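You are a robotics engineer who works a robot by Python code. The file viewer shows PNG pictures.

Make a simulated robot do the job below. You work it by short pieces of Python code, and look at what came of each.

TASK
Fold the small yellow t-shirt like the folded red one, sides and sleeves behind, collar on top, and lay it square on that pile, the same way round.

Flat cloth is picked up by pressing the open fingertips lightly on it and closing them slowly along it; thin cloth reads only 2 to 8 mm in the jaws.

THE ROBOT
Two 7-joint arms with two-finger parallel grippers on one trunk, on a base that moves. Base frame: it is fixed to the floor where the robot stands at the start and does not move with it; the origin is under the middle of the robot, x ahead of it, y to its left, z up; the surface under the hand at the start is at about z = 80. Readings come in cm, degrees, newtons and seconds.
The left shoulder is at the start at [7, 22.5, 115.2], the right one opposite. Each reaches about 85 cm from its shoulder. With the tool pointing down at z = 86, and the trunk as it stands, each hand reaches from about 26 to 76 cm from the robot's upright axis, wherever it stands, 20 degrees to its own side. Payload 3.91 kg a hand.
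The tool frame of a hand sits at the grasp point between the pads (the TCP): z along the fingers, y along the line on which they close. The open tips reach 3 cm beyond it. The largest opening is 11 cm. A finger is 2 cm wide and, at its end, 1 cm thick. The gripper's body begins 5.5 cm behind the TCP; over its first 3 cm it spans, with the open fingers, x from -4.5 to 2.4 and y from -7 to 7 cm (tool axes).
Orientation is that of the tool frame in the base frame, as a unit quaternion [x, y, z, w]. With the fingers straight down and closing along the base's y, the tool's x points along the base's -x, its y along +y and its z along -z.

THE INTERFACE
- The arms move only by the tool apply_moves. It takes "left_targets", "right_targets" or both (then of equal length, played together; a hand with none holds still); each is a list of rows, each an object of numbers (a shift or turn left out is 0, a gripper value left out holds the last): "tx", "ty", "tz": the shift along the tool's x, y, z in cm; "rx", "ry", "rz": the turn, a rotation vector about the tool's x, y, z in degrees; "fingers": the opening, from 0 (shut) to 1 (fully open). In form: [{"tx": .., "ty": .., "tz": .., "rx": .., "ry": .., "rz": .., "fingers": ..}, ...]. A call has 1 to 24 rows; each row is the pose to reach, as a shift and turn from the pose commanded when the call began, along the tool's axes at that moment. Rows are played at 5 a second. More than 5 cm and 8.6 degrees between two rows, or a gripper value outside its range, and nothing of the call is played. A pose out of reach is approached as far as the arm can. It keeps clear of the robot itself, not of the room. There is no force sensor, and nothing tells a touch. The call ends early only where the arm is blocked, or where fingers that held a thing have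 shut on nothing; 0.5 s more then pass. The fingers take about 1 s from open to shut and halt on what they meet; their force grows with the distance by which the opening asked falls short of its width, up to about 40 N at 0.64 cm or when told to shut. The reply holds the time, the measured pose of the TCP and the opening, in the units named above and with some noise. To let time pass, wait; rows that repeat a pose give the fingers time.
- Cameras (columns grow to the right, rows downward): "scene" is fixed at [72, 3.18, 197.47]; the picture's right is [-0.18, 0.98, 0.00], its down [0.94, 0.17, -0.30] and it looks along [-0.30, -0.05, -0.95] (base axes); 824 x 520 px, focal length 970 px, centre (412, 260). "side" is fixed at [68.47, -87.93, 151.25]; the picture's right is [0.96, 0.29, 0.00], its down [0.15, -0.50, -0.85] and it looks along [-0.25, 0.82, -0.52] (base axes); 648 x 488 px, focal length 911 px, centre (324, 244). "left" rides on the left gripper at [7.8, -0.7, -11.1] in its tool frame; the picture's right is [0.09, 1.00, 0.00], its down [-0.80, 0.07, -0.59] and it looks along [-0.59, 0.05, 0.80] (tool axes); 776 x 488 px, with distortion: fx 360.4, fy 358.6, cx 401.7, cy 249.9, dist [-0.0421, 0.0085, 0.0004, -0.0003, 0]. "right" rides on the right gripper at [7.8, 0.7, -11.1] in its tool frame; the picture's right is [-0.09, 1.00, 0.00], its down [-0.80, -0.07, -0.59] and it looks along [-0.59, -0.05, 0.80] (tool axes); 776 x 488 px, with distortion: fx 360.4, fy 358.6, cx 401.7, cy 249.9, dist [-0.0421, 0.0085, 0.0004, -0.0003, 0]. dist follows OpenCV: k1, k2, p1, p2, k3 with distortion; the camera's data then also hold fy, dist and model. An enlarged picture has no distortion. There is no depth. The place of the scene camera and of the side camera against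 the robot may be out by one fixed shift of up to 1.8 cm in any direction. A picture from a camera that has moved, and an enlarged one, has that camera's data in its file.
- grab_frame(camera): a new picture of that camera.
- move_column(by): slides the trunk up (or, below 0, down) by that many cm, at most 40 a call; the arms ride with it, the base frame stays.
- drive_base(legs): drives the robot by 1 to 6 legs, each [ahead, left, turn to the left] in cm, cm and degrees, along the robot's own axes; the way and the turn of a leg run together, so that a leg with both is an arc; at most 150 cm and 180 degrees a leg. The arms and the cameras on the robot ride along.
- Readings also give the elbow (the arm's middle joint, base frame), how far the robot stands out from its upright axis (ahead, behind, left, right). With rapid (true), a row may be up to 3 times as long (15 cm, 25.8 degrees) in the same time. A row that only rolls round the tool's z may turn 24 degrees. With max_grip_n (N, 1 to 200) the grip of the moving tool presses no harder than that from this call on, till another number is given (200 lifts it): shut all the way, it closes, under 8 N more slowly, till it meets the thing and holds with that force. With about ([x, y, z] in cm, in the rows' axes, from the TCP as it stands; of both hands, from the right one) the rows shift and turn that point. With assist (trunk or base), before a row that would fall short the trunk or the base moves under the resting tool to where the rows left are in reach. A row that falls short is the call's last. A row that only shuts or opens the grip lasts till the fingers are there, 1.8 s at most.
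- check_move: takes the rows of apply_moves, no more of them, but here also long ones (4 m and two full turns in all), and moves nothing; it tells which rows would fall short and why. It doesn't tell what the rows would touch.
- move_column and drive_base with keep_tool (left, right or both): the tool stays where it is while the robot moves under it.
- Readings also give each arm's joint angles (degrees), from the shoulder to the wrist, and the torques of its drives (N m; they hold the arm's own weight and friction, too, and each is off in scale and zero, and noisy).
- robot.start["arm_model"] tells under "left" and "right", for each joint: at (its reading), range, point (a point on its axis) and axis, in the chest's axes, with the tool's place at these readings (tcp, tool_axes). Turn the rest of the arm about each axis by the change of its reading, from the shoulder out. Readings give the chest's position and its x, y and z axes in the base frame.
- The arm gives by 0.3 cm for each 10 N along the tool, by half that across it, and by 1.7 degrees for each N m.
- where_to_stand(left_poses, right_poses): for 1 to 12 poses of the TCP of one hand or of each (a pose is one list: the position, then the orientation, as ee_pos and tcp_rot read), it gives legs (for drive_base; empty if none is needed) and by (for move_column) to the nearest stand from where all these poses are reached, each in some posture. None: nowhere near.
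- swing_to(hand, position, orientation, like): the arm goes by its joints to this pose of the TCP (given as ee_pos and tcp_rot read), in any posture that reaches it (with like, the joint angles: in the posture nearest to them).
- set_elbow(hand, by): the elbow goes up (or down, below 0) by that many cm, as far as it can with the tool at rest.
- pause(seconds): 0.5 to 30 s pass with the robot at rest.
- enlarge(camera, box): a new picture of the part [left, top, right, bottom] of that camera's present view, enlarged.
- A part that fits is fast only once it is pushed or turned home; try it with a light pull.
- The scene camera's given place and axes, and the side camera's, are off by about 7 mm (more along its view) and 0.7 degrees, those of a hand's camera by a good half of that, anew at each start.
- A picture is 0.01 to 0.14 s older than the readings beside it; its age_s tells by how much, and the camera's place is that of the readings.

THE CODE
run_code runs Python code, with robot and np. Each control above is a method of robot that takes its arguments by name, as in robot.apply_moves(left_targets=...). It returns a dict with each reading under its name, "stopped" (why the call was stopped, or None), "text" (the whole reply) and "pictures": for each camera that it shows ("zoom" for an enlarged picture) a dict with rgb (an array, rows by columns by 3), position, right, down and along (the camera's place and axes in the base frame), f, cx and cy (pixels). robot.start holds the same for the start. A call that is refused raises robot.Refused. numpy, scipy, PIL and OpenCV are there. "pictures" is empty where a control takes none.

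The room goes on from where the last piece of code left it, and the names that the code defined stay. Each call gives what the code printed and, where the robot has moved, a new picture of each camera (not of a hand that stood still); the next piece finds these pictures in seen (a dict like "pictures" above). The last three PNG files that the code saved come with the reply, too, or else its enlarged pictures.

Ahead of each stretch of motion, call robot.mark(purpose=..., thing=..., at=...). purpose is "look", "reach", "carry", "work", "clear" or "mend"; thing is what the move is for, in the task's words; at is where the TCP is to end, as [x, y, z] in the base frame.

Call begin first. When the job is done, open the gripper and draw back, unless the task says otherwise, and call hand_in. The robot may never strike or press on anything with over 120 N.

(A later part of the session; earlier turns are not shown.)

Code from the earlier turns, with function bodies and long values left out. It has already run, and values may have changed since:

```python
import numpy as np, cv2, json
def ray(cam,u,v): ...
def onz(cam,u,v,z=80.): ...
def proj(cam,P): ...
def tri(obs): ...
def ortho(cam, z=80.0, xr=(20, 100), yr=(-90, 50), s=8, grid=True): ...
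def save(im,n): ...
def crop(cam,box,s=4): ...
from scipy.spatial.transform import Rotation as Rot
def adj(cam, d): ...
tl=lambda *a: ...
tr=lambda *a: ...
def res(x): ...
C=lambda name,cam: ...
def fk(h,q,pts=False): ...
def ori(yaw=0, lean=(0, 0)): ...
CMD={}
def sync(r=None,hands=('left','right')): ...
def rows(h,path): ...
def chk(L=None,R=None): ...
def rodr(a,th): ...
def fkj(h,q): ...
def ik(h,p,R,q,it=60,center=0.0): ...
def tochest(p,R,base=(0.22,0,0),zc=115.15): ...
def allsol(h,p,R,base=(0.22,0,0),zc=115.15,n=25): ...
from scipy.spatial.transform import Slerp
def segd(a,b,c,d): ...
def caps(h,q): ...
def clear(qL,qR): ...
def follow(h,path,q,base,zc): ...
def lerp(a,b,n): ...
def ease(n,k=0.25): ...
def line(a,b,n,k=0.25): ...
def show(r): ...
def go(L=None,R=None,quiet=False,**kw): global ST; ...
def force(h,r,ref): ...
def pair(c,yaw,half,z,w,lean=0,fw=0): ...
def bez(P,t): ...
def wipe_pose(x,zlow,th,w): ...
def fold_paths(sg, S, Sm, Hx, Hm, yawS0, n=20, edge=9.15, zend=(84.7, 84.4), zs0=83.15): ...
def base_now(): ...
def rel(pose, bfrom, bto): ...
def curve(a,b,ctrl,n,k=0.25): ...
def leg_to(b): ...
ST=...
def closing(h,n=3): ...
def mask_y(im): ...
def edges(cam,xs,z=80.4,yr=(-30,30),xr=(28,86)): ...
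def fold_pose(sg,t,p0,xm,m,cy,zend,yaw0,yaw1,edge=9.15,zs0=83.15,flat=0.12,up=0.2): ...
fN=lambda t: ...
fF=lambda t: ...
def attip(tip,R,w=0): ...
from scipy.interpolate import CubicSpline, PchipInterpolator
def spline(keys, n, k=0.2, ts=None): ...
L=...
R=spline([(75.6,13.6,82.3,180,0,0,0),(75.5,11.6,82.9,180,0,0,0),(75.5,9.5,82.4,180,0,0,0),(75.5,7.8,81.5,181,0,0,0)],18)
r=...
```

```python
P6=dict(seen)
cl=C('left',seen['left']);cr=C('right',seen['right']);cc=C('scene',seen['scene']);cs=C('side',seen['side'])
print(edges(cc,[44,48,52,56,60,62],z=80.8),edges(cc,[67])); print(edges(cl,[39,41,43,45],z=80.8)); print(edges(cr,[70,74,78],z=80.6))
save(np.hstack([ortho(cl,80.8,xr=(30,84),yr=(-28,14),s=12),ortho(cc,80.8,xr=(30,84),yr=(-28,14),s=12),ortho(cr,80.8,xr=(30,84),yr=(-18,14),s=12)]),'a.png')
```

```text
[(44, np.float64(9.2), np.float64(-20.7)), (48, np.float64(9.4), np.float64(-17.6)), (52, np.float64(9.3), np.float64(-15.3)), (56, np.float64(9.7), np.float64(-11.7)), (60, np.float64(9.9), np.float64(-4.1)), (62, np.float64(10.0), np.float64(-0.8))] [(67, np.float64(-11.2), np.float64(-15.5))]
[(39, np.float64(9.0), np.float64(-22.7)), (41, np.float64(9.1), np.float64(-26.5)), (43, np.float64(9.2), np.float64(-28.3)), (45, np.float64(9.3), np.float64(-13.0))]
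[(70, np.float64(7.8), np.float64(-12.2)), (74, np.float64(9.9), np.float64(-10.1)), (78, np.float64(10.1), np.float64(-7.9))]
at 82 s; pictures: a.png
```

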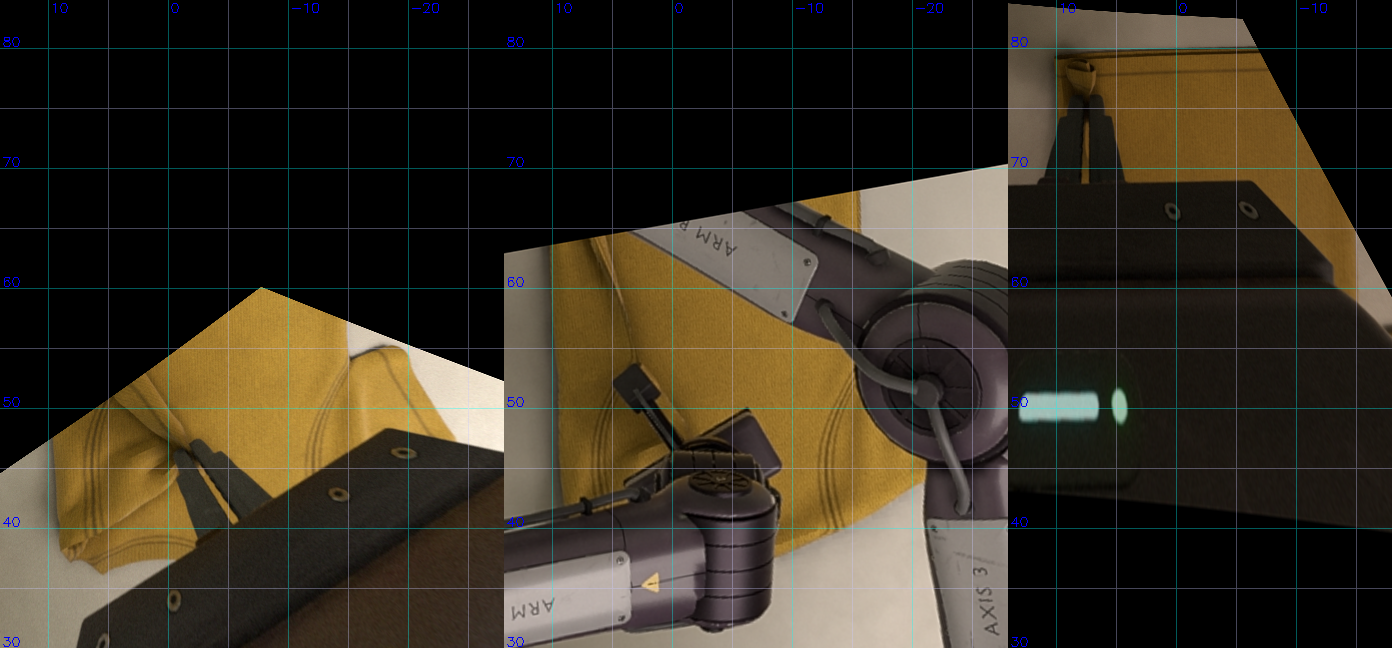

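```python
def release(h,d,ws=(1.4,2.2,3.0,3.8,4.4),keep=0.8,dz=0.0):
    p,R,_=CMD[h]; d=np.array([*d,0.]);d/=np.linalg.norm(d)
    return [(p+d*keep*(w-0.4)/2+[0,0,dz*(i+1)/len(ws)],R,w) for i,w in enumerate(ws)]
# tool y of the left hand, toward the sleeve tip
dS=np.array([np.sin(np.radians(30)),-np.cos(np.radians(30))])
print(CMD['left'][1][:,1],dS)
L=release('left',dS,dz=0.2);R=release('right',(0,-1),dz=0.2)
r=chk(L,R)
if 'fall short' not in r['text']:
    robot.mark(purpose='clear',thing='left flap of the yellow t-shirt',at=list(L[-1][0]))
    r=go(L,R)
    zb=robot.enlarge(camera='side',box=[250,260,648,460])['pictures']['zoom']
```

```text
[ 0.5  -0.87 -0.03] [ 0.5  -0.87]
every row is in reach
t 83.6 stopped None base [15.84, -1.48, 19.6] chest [16.33, -1.38, 118.15]
  left [47.31, -3.12, 85.1] d [-0.05  0.07 -0.1 ] w 4.45 q [102.3, -14.7, -111.0, 98.4, -64.4, 11.1, 33.1] tq [12.19, 3.32, 6.34, -0.28, -0.15, 0.09, 0.07]
  right [75.53, 6.17, 84.63] d [ 0.03 -0.03 -0.07] w 4.41 q [99.3, 15.2, -123.2, 67.3, -64.2, 19.6, -17.3] tq [17.25, -0.77, 5.82, -3.51, -0.15, 0.02, 0.01]
at 84 s; pictures: scene, right, left, side, 086_zoom.png
```

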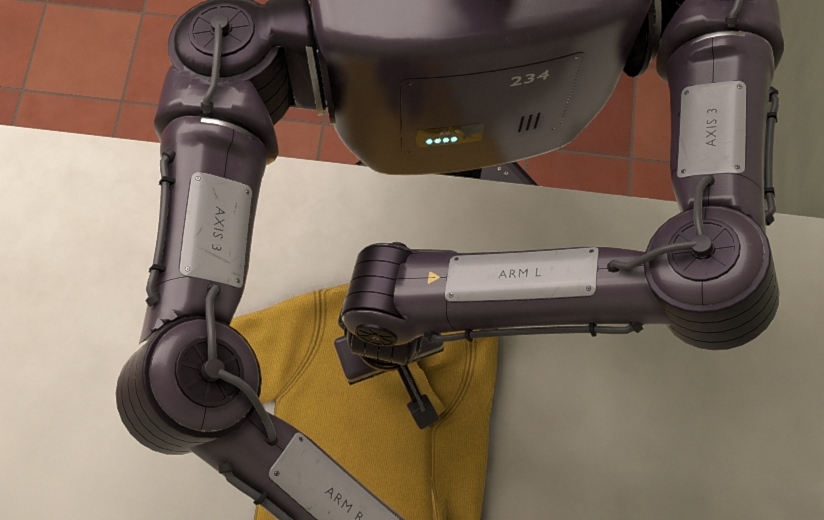

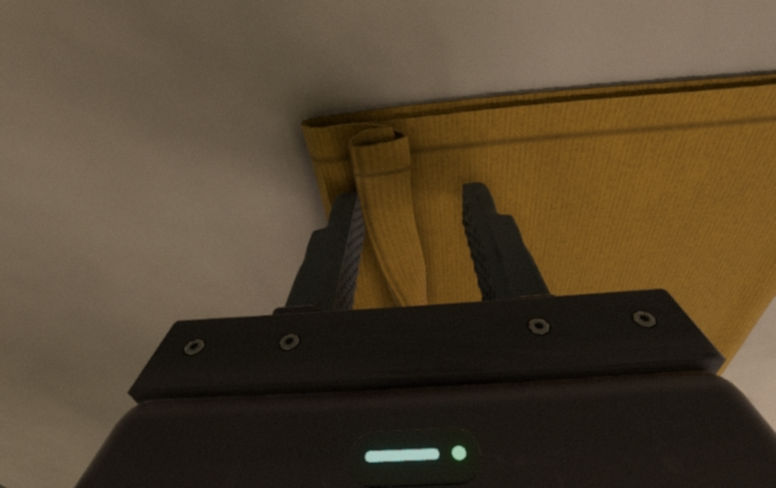

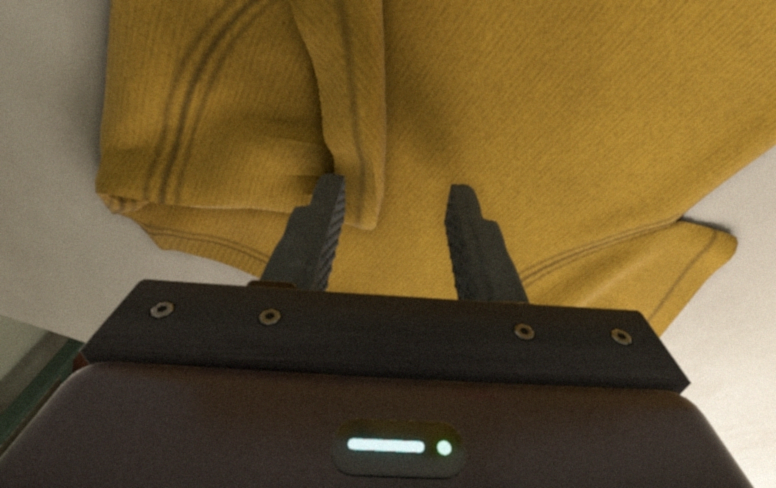

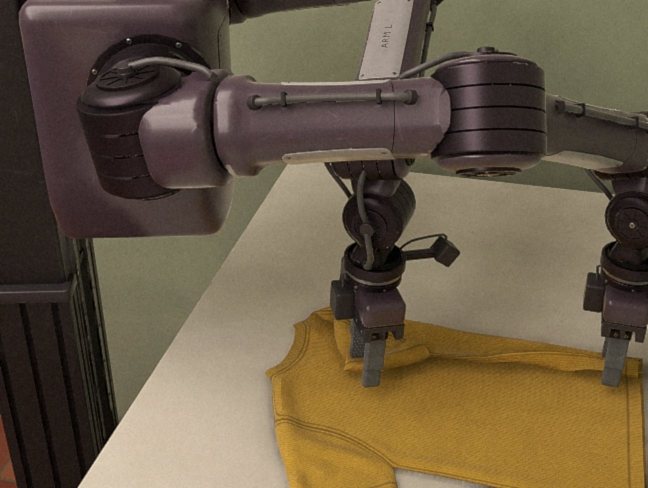

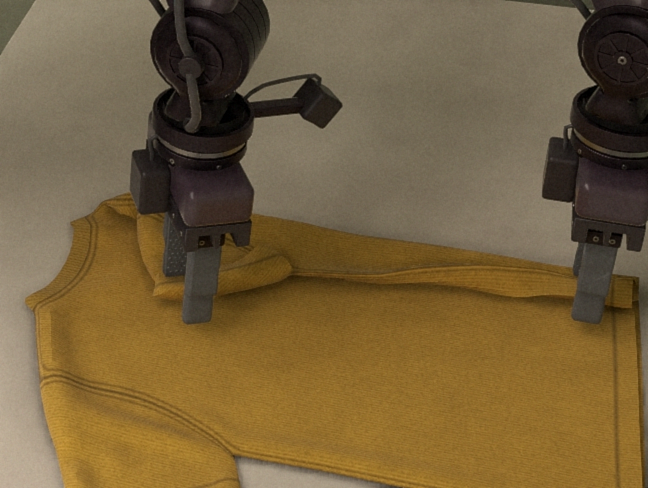

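```python
def stroke(h,d,dist,z0,z1,n=10,lift=(1.0,2.6,4.2),R1=None):
    p,R,w=CMD[h]; d=np.array([*d,0.]);d/=np.linalg.norm(d); out=[]
    sl=Slerp([0,1],Rot.from_matrix([R,R if R1 is None else R1]))
    for i in range(1,n+1):
        t=i/n; q=p+d*dist*(t-0.6/n); q[2]=z0+(z1-z0)*t+3
        if i==1: q[2]=(q[2]*2+p[2])/3
        out.append((q,sl(t).as_matrix(),w))
    for j,dz in enumerate(lift): out.append((out[n-1][0]+d*(0.5+0.2*j)+[0,0,dz],out[n-1][1],w))
    return out
L=stroke('left',(0.72,-0.69),6.5,81.6,81.15);R=stroke('right',(-0.15,-1),5.6,81.4,81.0)
r=chk(L,R)
if 'fall short' not in r['text']:
    robot.mark(purpose='work',thing='smooth the left flap of the yellow t-shirt',at=list(L[-1][0]))
    r=go(L,R)
    zb=robot.enlarge(camera='side',box=[250,260,648,460])['pictures']['zoom']
```

```text
left hand would fall short: row 10, 11, 12, 13 (row 10: the arm would meet the robot's body; short by 0.6 cm and 0.0 degrees; no clear posture reaches the last pose from here; it does with the base -7.1 cm ahead and -7.1 to the left; it does with the tool turned by [-4.0, -14.0, 0.0] degrees about the base axes; with assist the robot looks for a place from which the rows are in reach)
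at 84 s; pictures: scene, side
```

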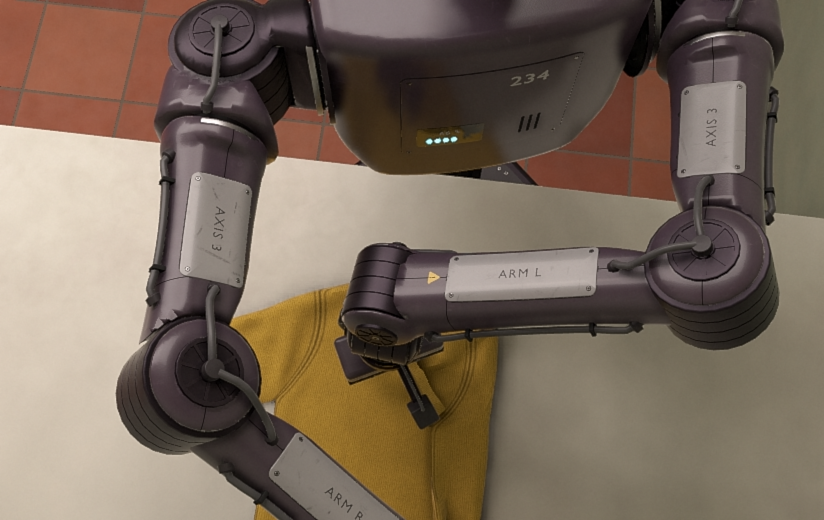

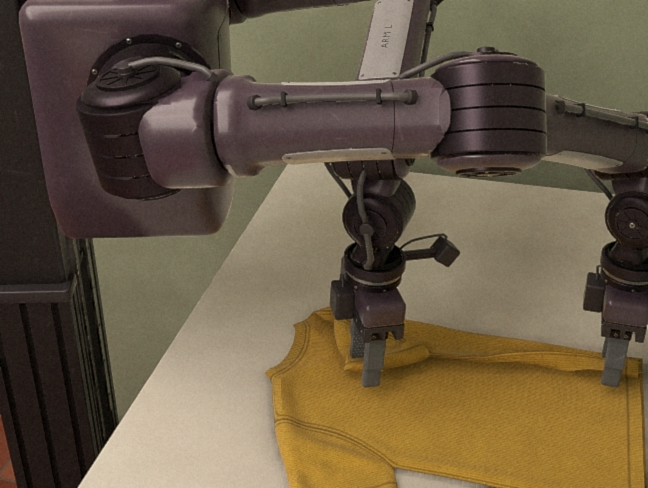

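```python
def stroke(h,d,dist,z0,z1,lean=0,n=10,lift=(1.0,2.6,4.2),start=None):
    p,R,w=CMD[h]; d=np.array([*d,0.]);d/=np.linalg.norm(d)
    s=-np.sign(R[:,1]@d); off=np.array([0,s*w/2,3.]); T0=p+R@off; out=[]
    ax=np.cross(d,[0,0,1.])
    def pose(T,t):
        Rt=Rot.from_rotvec(ax*np.radians(lean*t)).as_matrix()@R
        low=min((Rt@np.array([a,s*b,0]))[2] for a in(-1,1) for b in(0,0.8))
        return (T-Rt@off-[0,0,low],Rt,w)
    for i in range(1,n+1):
        t=i/n; T=T0+d*dist*(t-0.6/n); T[2]=z0+(z1-z0)*t
        if i==1: T[2]=(T[2]*2+T0[2])/3
        out.append(pose(T,t))
    for j,dz in enumerate(lift): out.append(pose(T+d*(0.5+0.2*j)+[0,0,dz],1))
    return out
L=stroke('left',(0.72,-0.69),6.5,81.55,81.05,lean=16);R=stroke('right',(-0.15,-1),5.6,81.35,80.95)
r=chk(L,R)
if 'fall short' not in r['text']:
    robot.mark(purpose='work',thing='smooth the left flap of the yellow t-shirt',at=list(L[-1][0]))
    r=go(L,R)
    zb=robot.enlarge(camera='side',box=[250,260,648,460])['pictures']['zoom']
```

```text
every row is in reach
t 86.8 stopped None base [15.84, -1.48, 19.6] chest [16.35, -1.42, 118.31]
  left [51.79, -7.39, 88.85] d [ 0.02  0.03 -0.06] w 4.45 q [103.6, -11.5, -106.7, 99.6, -57.9, 0.9, 32.1] tq [12.01, 2.96, 6.63, -0.61, 0.25, -0.19, 0.08]
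  right [74.65, 0.1, 88.05] d [ 0.06 -0.   -0.1 ] w 4.41 q [106.0, 27.3, -123.5, 81.3, -65.9, 17.6, -17.7] tq [15.95, -1.9, 7.02, -3.09, -0.23, 0.01, 0.0]
at 87 s; pictures: scene, right, left, side, 092_zoom.png
```

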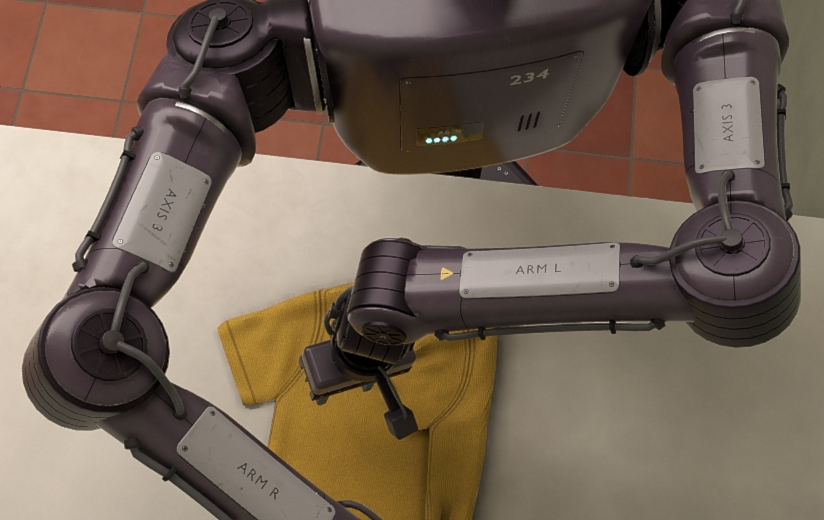

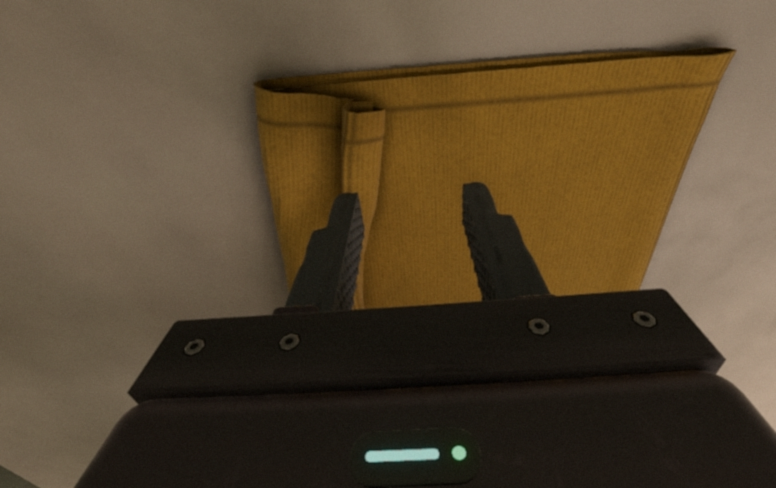

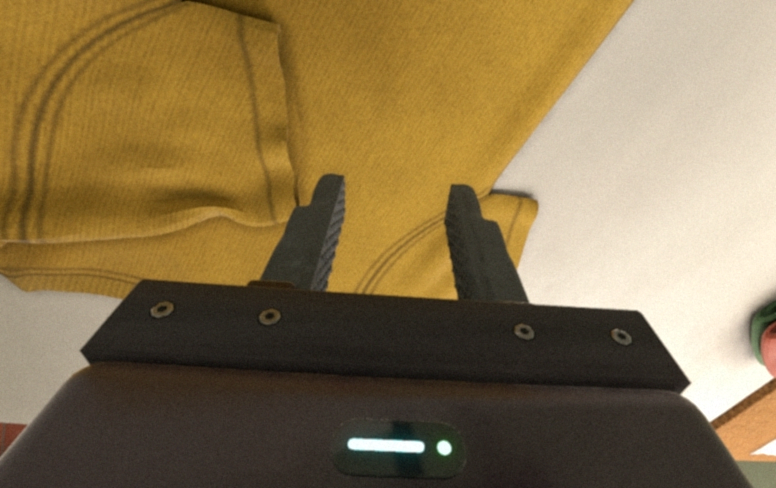

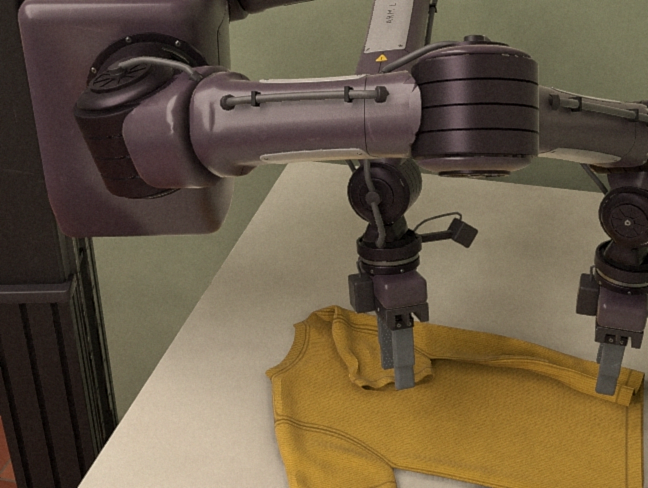

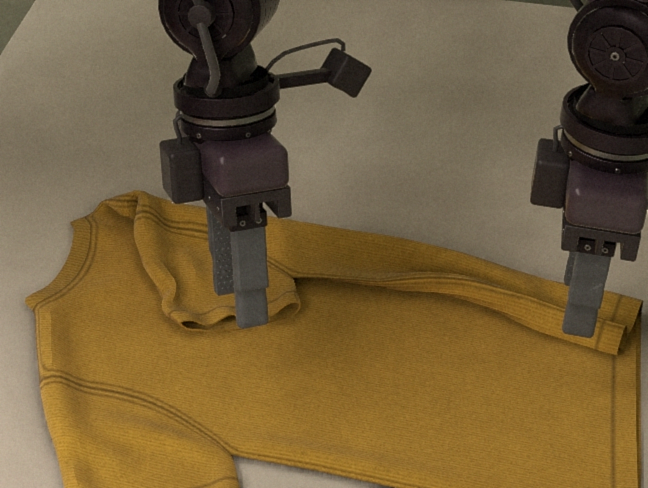

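```python
P7=dict(seen)
cl=C('left',seen['left']);cr=C('right',seen['right']);cc=C('scene',seen['scene']);cs=C('side',seen['side'])
print(edges(cc,[44,48,52,56,60,62],z=80.8)); print(edges(cr,[66,70,74,78],z=80.6))
za=robot.enlarge(camera='right',box=[230,50,450,300])['pictures']['zoom']
zb=robot.enlarge(camera='side',box=[480,310,648,430])['pictures']['zoom']
save(np.hstack([ortho(cl,80.8,xr=(30,84),yr=(-28,14),s=12),ortho(cc,80.8,xr=(30,84),yr=(-28,14),s=12),ortho(cr,80.8,xr=(30,84),yr=(-18,14),s=12)]),'a.png')
save(za['rgb'],'b.png');save(zb['rgb'],'c.png')
```

```text
[(44, np.float64(9.0), np.float64(-20.8)), (48, np.float64(9.2), np.float64(-24.3)), (52, np.float64(9.2), np.float64(-21.8)), (56, np.float64(9.4), np.float64(-15.9)), (60, np.float64(9.3), np.float64(-15.7)), (62, np.float64(9.2), np.float64(-11.4))]
[(66, np.float64(4.1), np.float64(-15.4)), (70, np.float64(8.3), np.float64(-15.3)), (74, np.float64(7.9), np.float64(-15.2)), (78, np.float64(7.3), np.float64(-15.2))]
at 87 s; pictures: a.png, b.png, c.png
```

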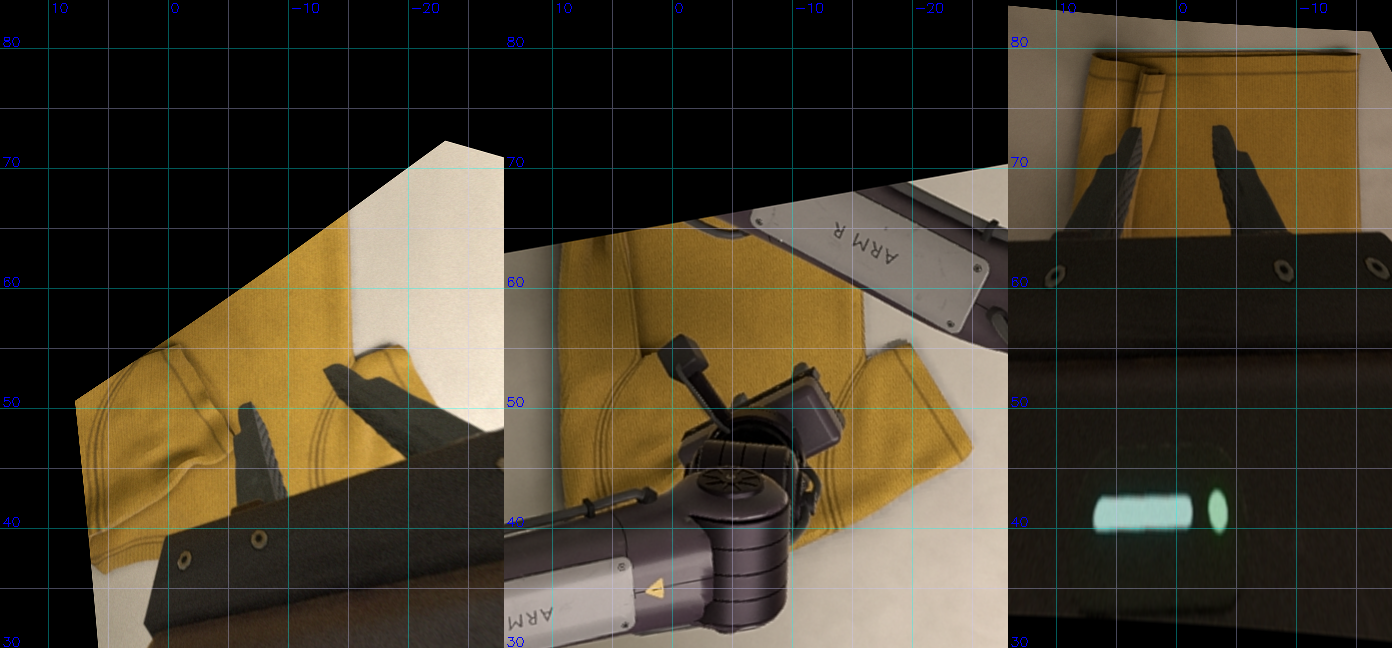

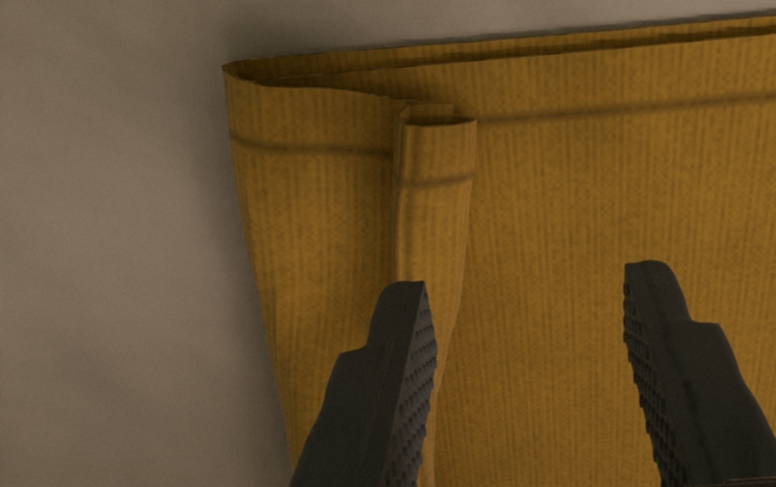

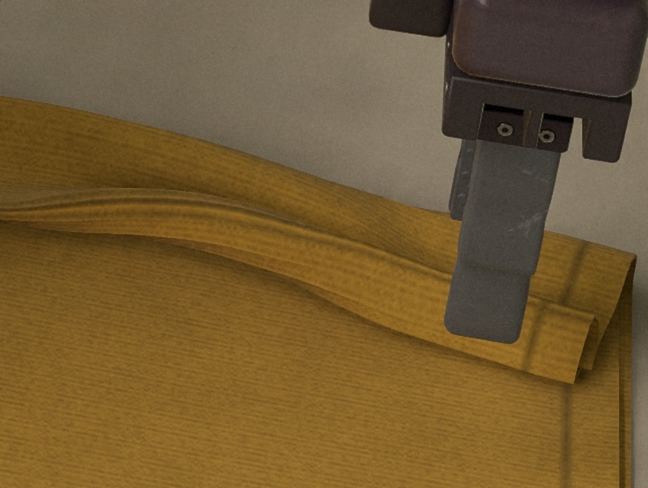

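```python
R=curve(CMD['right'],((75,2.3,84.1),ori(176),3.6),[(75,2.3,87)],9)
R+=[((75,2.3,84.1),ori(176),w) for w in (2.4,1.25)]
L=curve(CMD['left'],((50,16,97),ori(205),2.8),[(50,2,95)],11)
R2=curve(R[-1],((75.5,7.1,84.3),ori(181),1.25),[(75.2,4.5,85.4)],9)
r=chk(L+[L[-1]]*9,R+R2)
if 'fall short' not in r['text']:
    robot.mark(purpose='mend',thing='left flap at the hem of the yellow t-shirt',at=list(R2[-1][0]))
    r=go(L,R)
    r=go(None,R2)
    zb=robot.enlarge(camera='side',box=[480,310,648,430])['pictures']['zoom']
```

```text
every row is in reach
t 89.9 stopped None base [15.84, -1.48, 19.6] chest [16.3, -1.28, 118.11]
  left [50.04, 15.99, 96.91] d [ 0.04 -0.01 -0.09] w 2.81 q [119.5, 22.6, -109.7, 118.7, -70.0, 19.6, 10.3] tq [12.91, 1.25, 5.83, -2.15, -0.12, 0.0, 0.04]
  right [75.0, 2.4, 83.98] d [ 0.    0.1  -0.12] w 1.25 q [99.9, 22.2, -123.1, 74.3, -63.9, 16.2, -13.1] tq [16.44, -0.43, 6.52, -2.76, -0.17, -0.05, 0.04]
t 92.1 stopped None base [15.84, -1.48, 19.6] chest [16.31, -1.24, 118.18]
  left [50.04, 16.02, 96.9] d [ 0.04  0.02 -0.1 ] w 2.81 q [119.4, 22.6, -109.7, 118.7, -69.9, 19.5, 10.3] tq [13.41, 1.78, 5.89, -1.68, -0.17, 0.04, 0.08]
  right [75.52, 7.15, 84.24] d [ 0.02  0.05 -0.06] w 1.25 q [99.1, 12.7, -124.7, 65.1, -63.4, 21.1, -16.6] tq [17.62, -0.17, 5.99, -3.31, -0.03, -0.11, 0.09]
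at 92 s; pictures: scene, right, left, side, 099_zoom.png
```

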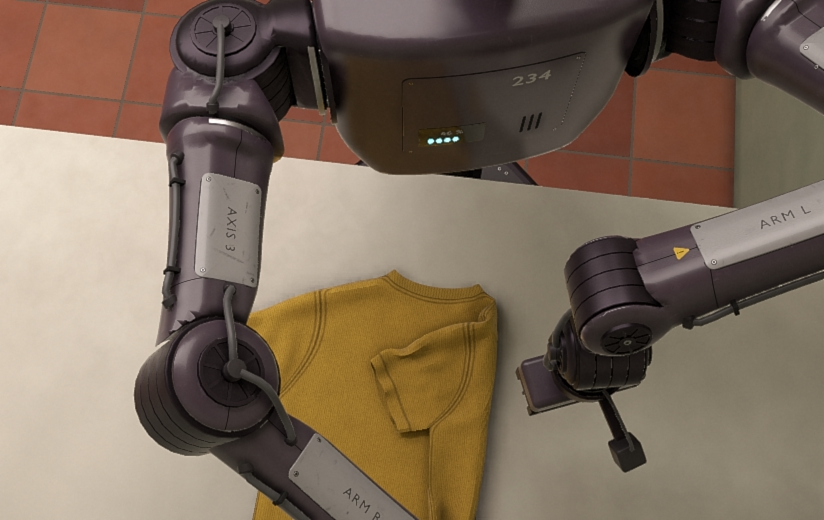

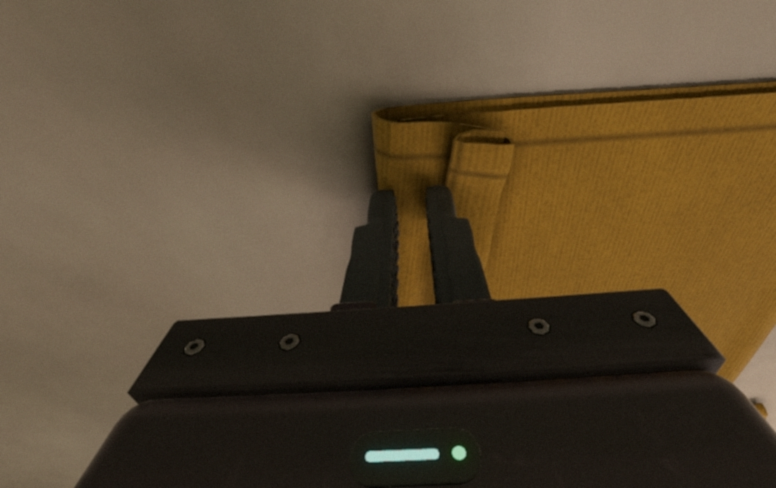

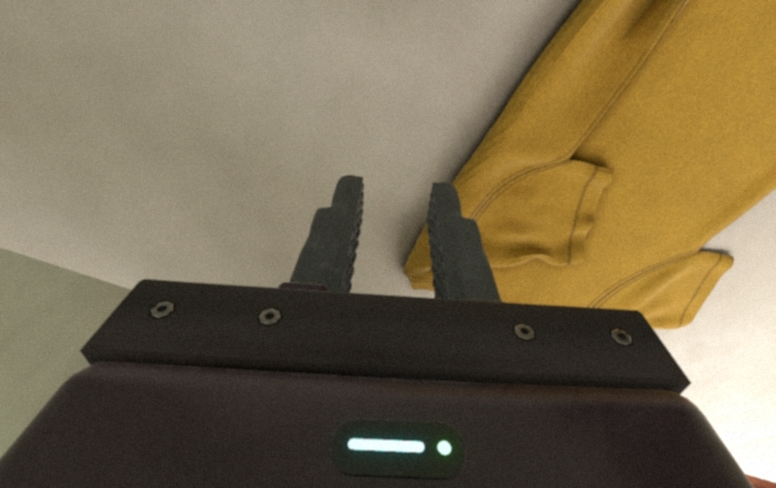

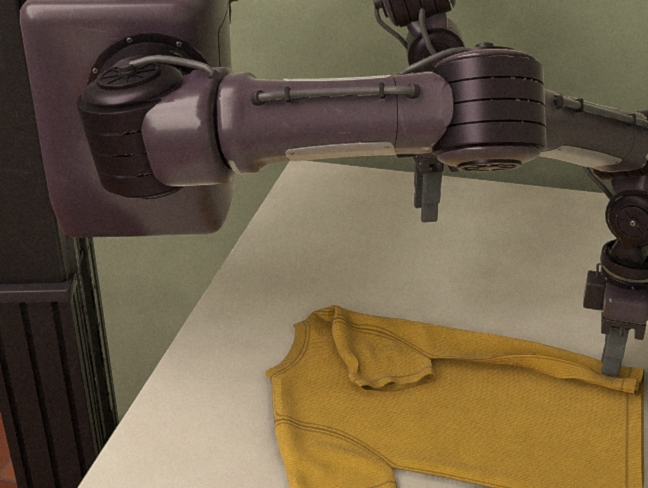

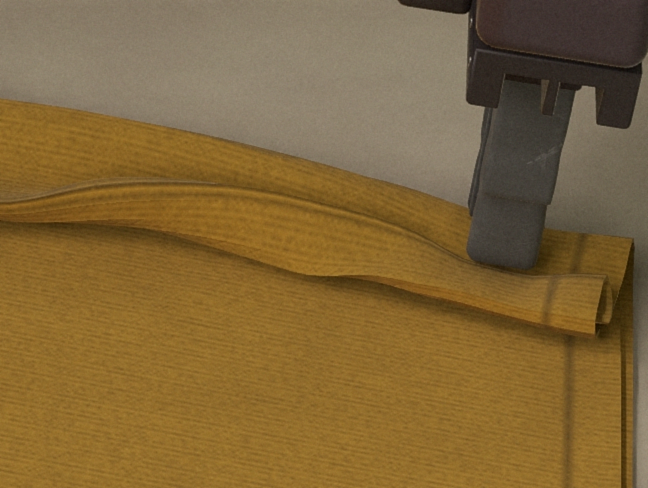

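```python
def pinpose(T,R,w,s):  # s: tool-y side of the pinning finger
    return (np.array(T,float)-R@np.array([0,s*w/2,3.]),R,w)
Rp=ori(181,(0,-5))
ref=ST
robot.mark(purpose='mend',thing='curled edge of the left flap of the yellow t-shirt',at=[75.5,5,83.7])
r=go(None,[pinpose((75.5,7.75,80.9),ori(181,(0,-3)),1.25,-1),pinpose((75.5,7.75,80.5),Rp,1.25,-1)]); print(force('right',r,ref))
R=[pinpose((75.5,7.75,80.5),Rp,w,-1) for w in np.arange(1.65,6.9,0.4)]
r=go(None,R); print(force('right',r,ref))
zb=robot.enlarge(camera='side',box=[480,310,648,430])['pictures']['zoom']
```

```text
t 92.8 stopped None base [15.84, -1.48, 19.6] chest [16.25, -1.19, 118.18]
  left [50.0, 16.07, 96.91] d [ 0.    0.07 -0.09] w 2.81 q [119.4, 22.6, -109.7, 118.7, -69.9, 19.5, 10.3] tq [13.08, 1.42, 5.91, -1.74, -0.12, 0.01, 0.06]
  right [75.52, 7.5, 83.55] d [0.01 0.11 0.01] w 1.25 q [97.8, 6.9, -127.3, 59.1, -66.6, 23.0, -17.4] tq [16.4, -0.19, 4.42, -3.61, -0.35, -0.07, -0.01]
[-0.46  1.31  2.86]
t 95.8 stopped None base [15.84, -1.48, 19.6] chest [16.3, -1.26, 118.18]
  left [50.04, 16.0, 96.91] d [ 0.04  0.   -0.09] w 2.81 q [119.4, 22.6, -109.7, 118.7, -69.9, 19.5, 10.3] tq [13.31, 1.47, 5.88, -1.89, -0.15, 0.03, 0.05]
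  right [75.6, 4.71, 83.74] d [ 0.04  0.11 -0.05] w 6.88 q [99.2, 12.1, -127.0, 64.7, -66.4, 20.9, -17.7] tq [16.7, -0.73, 5.05, -4.01, -0.29, 0.04, -0.02]
[-1.16  0.26  2.58]
at 96 s; pictures: scene, right, side, 103_zoom.png
```

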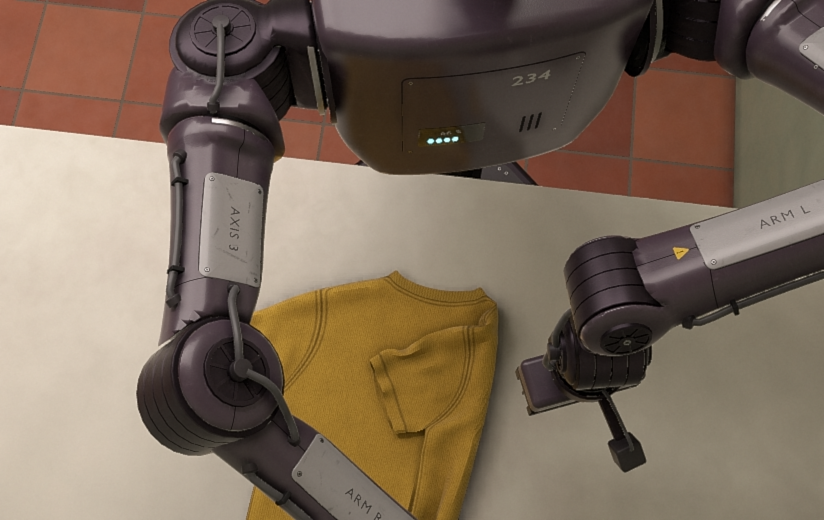

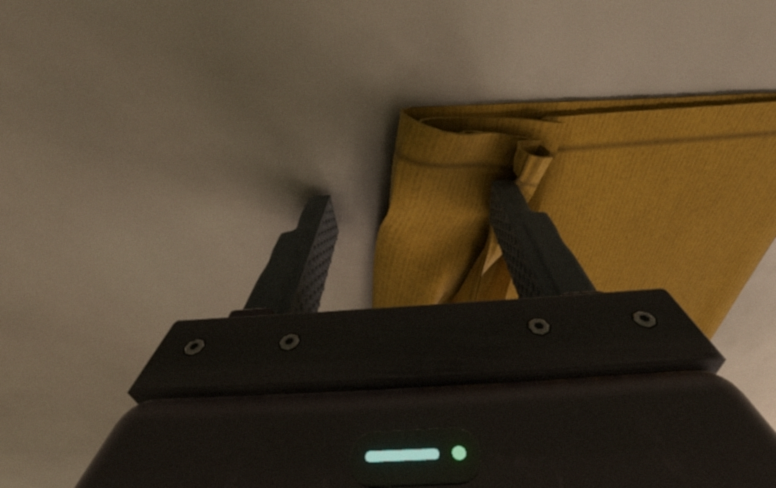

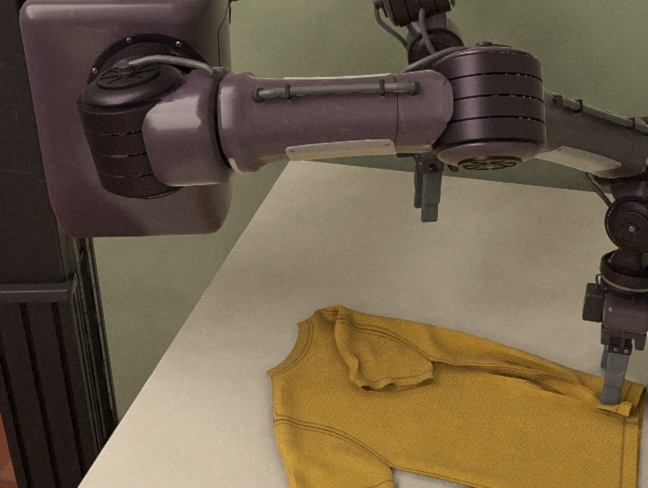

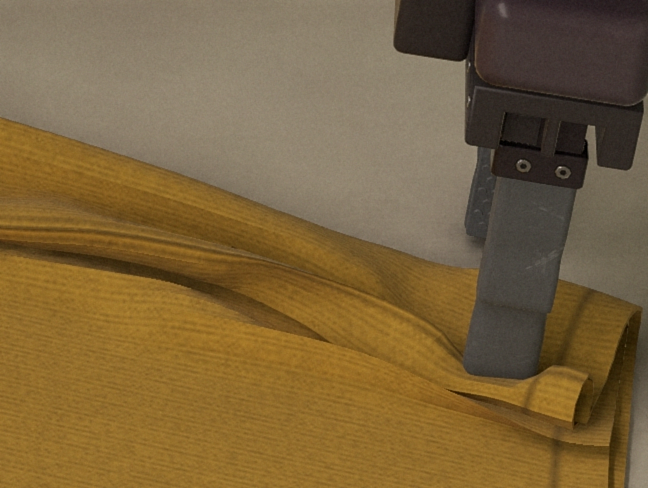

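```python
P8=dict(seen)
cr=C('right',seen['right']);cc=C('scene',seen['scene'])
print(edges(cc,[44,48,52,56,60,62],z=80.8)); print(edges(cr,[70,74,78],z=80.6))
za=robot.enlarge(camera='right',box=[350,70,650,310])['pictures']['zoom']
zc_=robot.enlarge(camera='scene',box=[330,250,540,520])['pictures']['zoom']
save(np.hstack([ortho(cc,80.8,xr=(30,84),yr=(-28,14),s=14),ortho(cr,80.8,xr=(30,84),yr=(-18,14),s=14)]),'a.png')
save(za['rgb'],'b.png');save(zc_['rgb'],'c.png')
```

```text
[(44, np.float64(9.1), np.float64(-20.8)), (48, np.float64(9.0), np.float64(-17.7)), (52, np.float64(8.8), np.float64(-15.5)), (56, np.float64(8.4), np.float64(-12.1)), (60, np.float64(8.0), np.float64(-4.9)), (62, np.float64(7.7), np.float64(-2.0))]
[(70, np.float64(6.6), np.float64(-15.7)), (74, np.float64(5.9), np.float64(-14.3)), (78, np.float64(4.7), np.float64(-12.0))]
at 96 s; pictures: a.png, b.png, c.png
```

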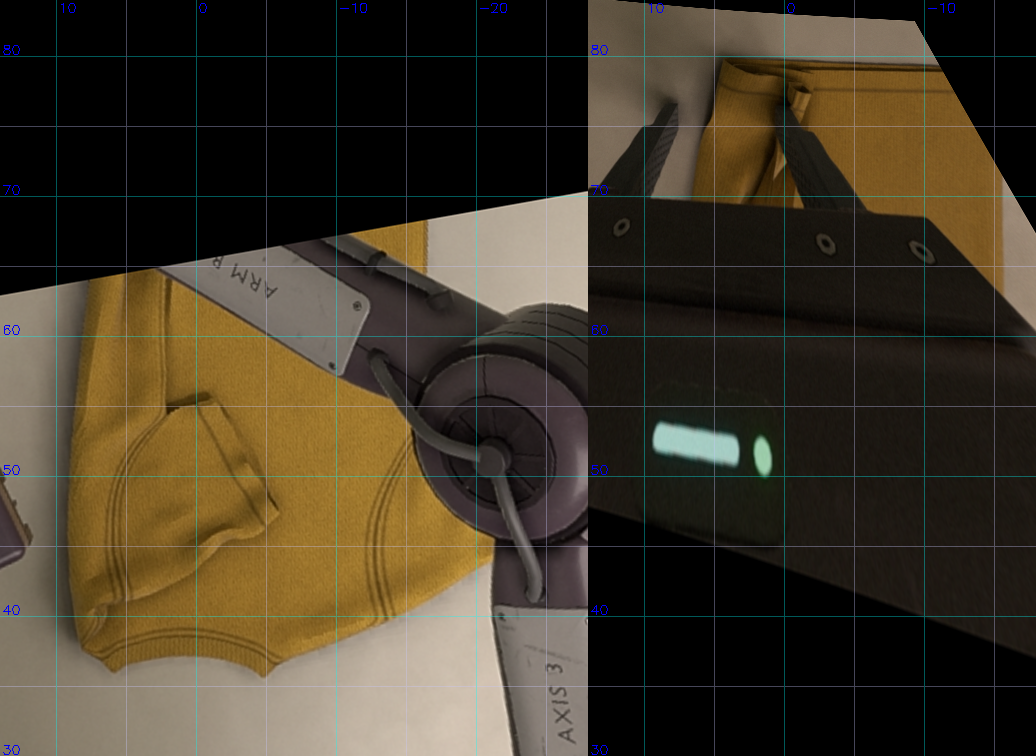

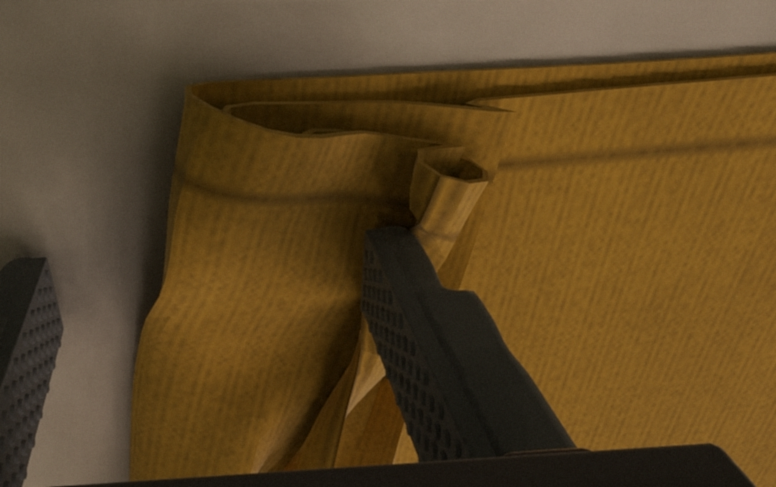

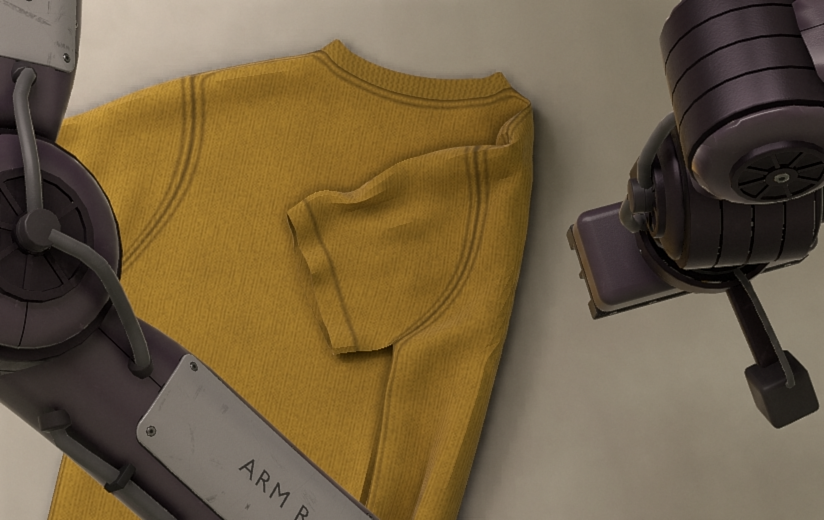

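```python
p,Rr,w=CMD['right']; T0=p+Rr@np.array([0,w/2,3.]); print(T0,w)
R=[pinpose(T0*(1-t)+np.array([75.6,6.6,80.75])*t-[0,0,0.15*np.sin(np.pi*t)],ori(181,(0,-5*(1-t)**2)),w,1) for t in ease(12)]
robot.mark(purpose='mend',thing='pleat at the hem of the yellow t-shirt',at=list(R[-1][0]))
r=go(None,R)
za=robot.enlarge(camera='right',box=[350,70,650,310])['pictures']['zoom']
zb=robot.enlarge(camera='side',box=[480,310,648,430])['pictures']['zoom']
cr=C('right',r['pictures']['right']);print(edges(cr,[70,74,78],z=80.6))
```

```text
[75.62  0.93 81.1 ] 6.85
t 98.9 stopped None base [15.84, -1.48, 19.6] chest [16.3, -1.23, 118.18]
  left [50.03, 16.03, 96.9] d [ 0.03  0.03 -0.1 ] w 2.81 q [119.4, 22.6, -109.7, 118.7, -69.9, 19.5, 10.3] tq [13.25, 1.59, 5.91, -1.91, -0.17, 0.04, 0.07]
  right [75.55, 10.12, 83.66] d [ 0.01  0.1  -0.09] w 6.88 q [96.7, 6.7, -124.5, 57.6, -64.2, 22.9, -17.3] tq [18.15, 0.16, 5.08, -3.37, 0.02, 0.0, 0.02]
Traceback (most recent call last):
  File "code47", line 8, in <module>
    cr=C('right',r['pictures']['right']);print(edges(cr,[70,74,78],z=80.6))
                 ~~~~~~~~~~~~~^^^^^^^^^
KeyError: 'right'
at 99 s; pictures: scene, right, side, 108_zoom.png, 109_zoom.png
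```

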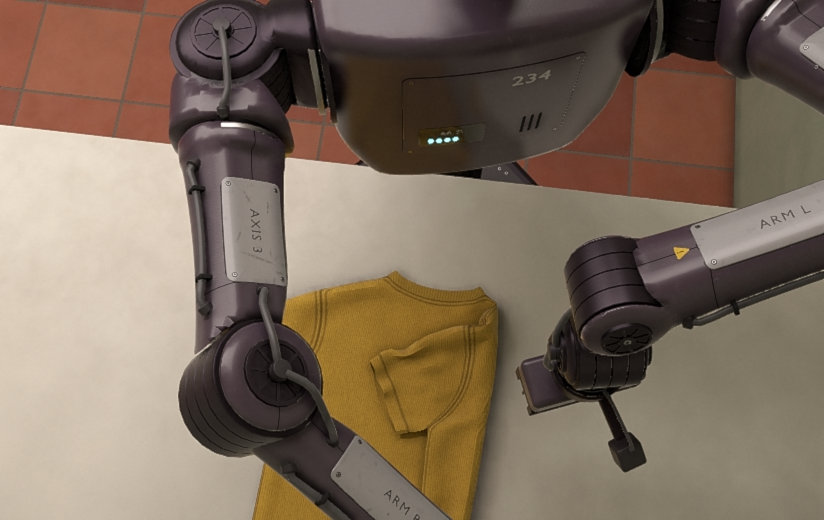

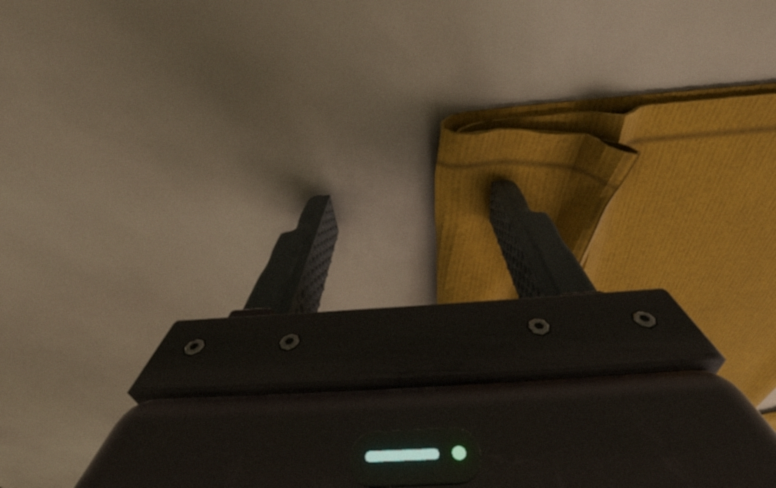

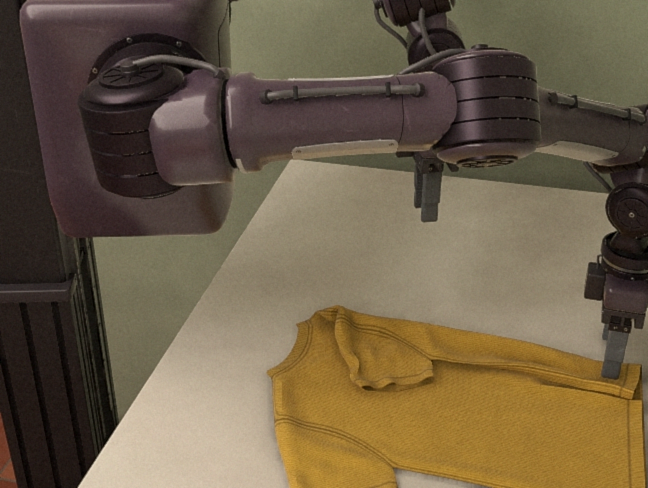

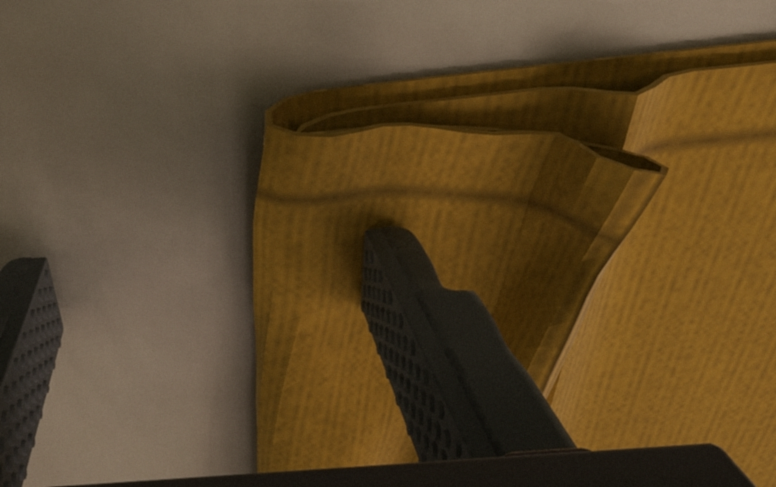

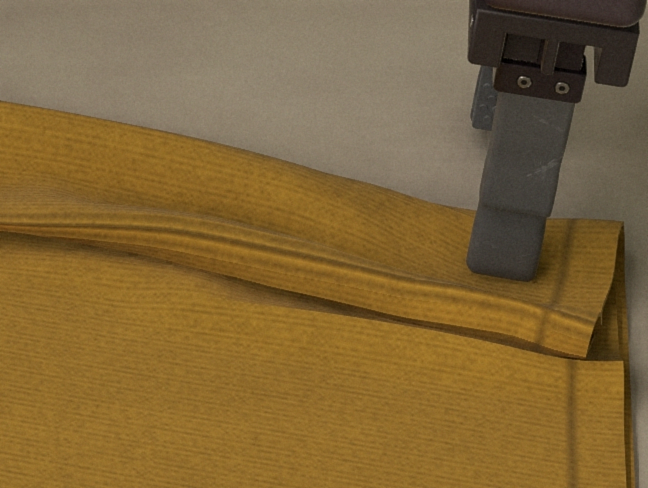

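```python
P9=dict(seen)
cr=C('right',seen['right']);cc=C('scene',seen['scene']);cs=C('side',seen['side'])
print(edges(cc,[44,48,52,56,60,62,64,66],z=80.6)); print(edges(cr,[62,66,70,74,78],z=80.6)); print(edges(cs,[56,60,64],z=80.3))
save(np.hstack([ortho(cc,80.8,xr=(30,84),yr=(-20,14),s=13),ortho(cr,80.8,xr=(30,84),yr=(-18,14),s=13),ortho(cs,80.8,xr=(30,84),yr=(-18,14),s=13)]),'a.png')
```

```text
[(44, np.float64(9.1), np.float64(-17.3)), (48, np.float64(9.2), np.float64(-12.5)), (52, np.float64(9.1), np.float64(-10.8)), (56, np.float64(9.1), np.float64(-6.2)), (60, np.float64(9.0), np.float64(0.4)), (62, np.float64(8.9), np.float64(-15.7)), (64, np.float64(8.0), np.float64(-15.7)), (66, np.float64(-8.0), np.float64(-15.7))]
[(62, np.float64(-10.2), np.float64(-13.7)), (66, np.float64(-7.0), np.float64(-11.5)), (70, np.float64(8.7), np.float64(-9.3)), (74, np.float64(8.7), np.float64(-7.2)), (78, np.float64(8.6), np.float64(-5.0))]
[(56, np.float64(10.5), np.float64(-16.0)), (60, np.float64(10.6), np.float64(-15.9)), (64, np.float64(10.5), np.float64(-15.8))]
at 99 s; pictures: a.png
```

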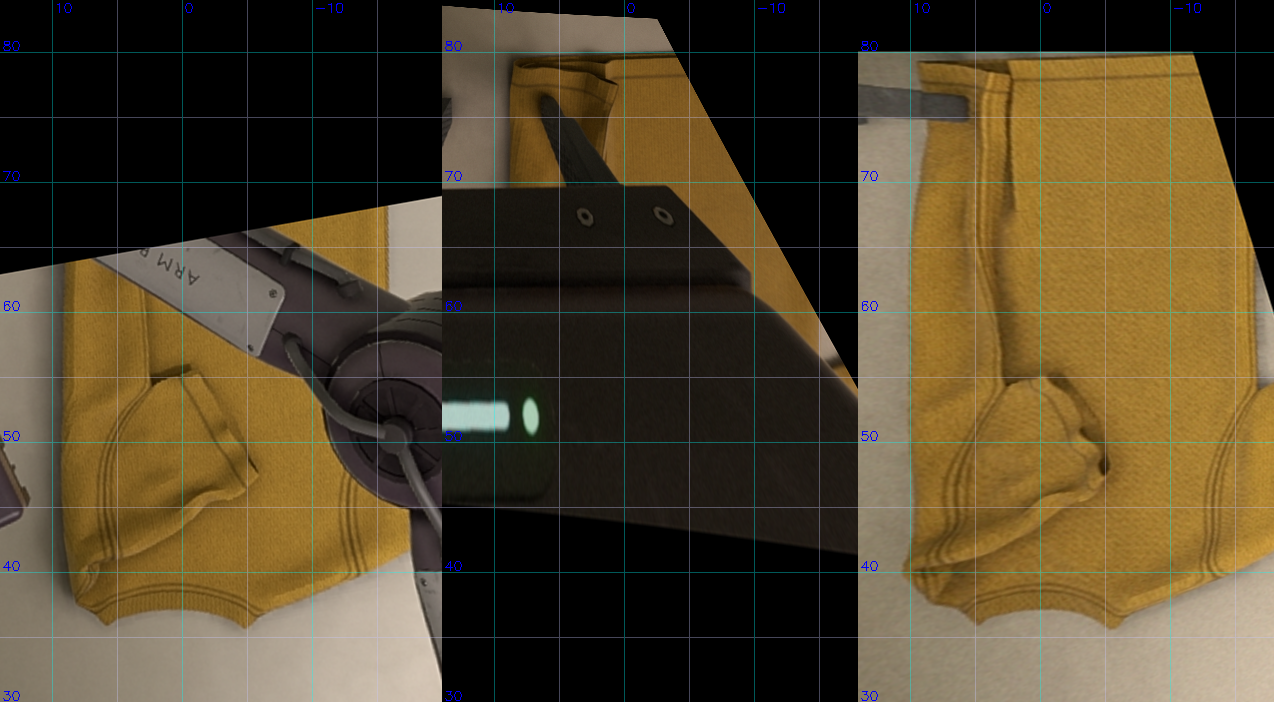

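```python
p,Rr,w=CMD['right']; T0=p+Rr@np.array([0,w/2,3.])
R=[pinpose(T0+[0,1.7*t,0.1*t],Rr,w,1) for t in ease(5)]
R+=[(R[-1][0]+np.array(d),Rr,ww) for d,ww in [((0,0,0.6),w),((0,-0.2,2),w),((-0.2,-1.0,4.5),6),((-0.5,-2.5,7.5),5),((-0.8,-4,9.5),4),((-1,-5,10.5),3)]]
robot.mark(purpose='mend',thing='left fold of the yellow t-shirt',at=list(R[-1][0]))
r=go(None,R)
zb=robot.enlarge(camera='side',box=[250,260,648,460])['pictures']['zoom']
```

```text
t 101.7 stopped None base [15.84, -1.48, 19.6] chest [16.3, -1.25, 118.16]
  left [50.05, 16.03, 96.9] d [ 0.05  0.03 -0.1 ] w 2.81 q [119.4, 22.6, -109.7, 118.7, -69.9, 19.5, 10.3] tq [13.11, 0.92, 5.92, -1.64, -0.18, 0.03, 0.1]
  right [74.5, 6.71, 94.29] d [-0.04 -0.01 -0.06] w 3.0 q [110.6, 16.8, -120.8, 73.5, -71.5, 25.4, -15.9] tq [16.11, -0.63, 5.58, -3.88, -0.24, 0.09, 0.01]
at 102 s; pictures: scene, right, side, 112_zoom.png
```

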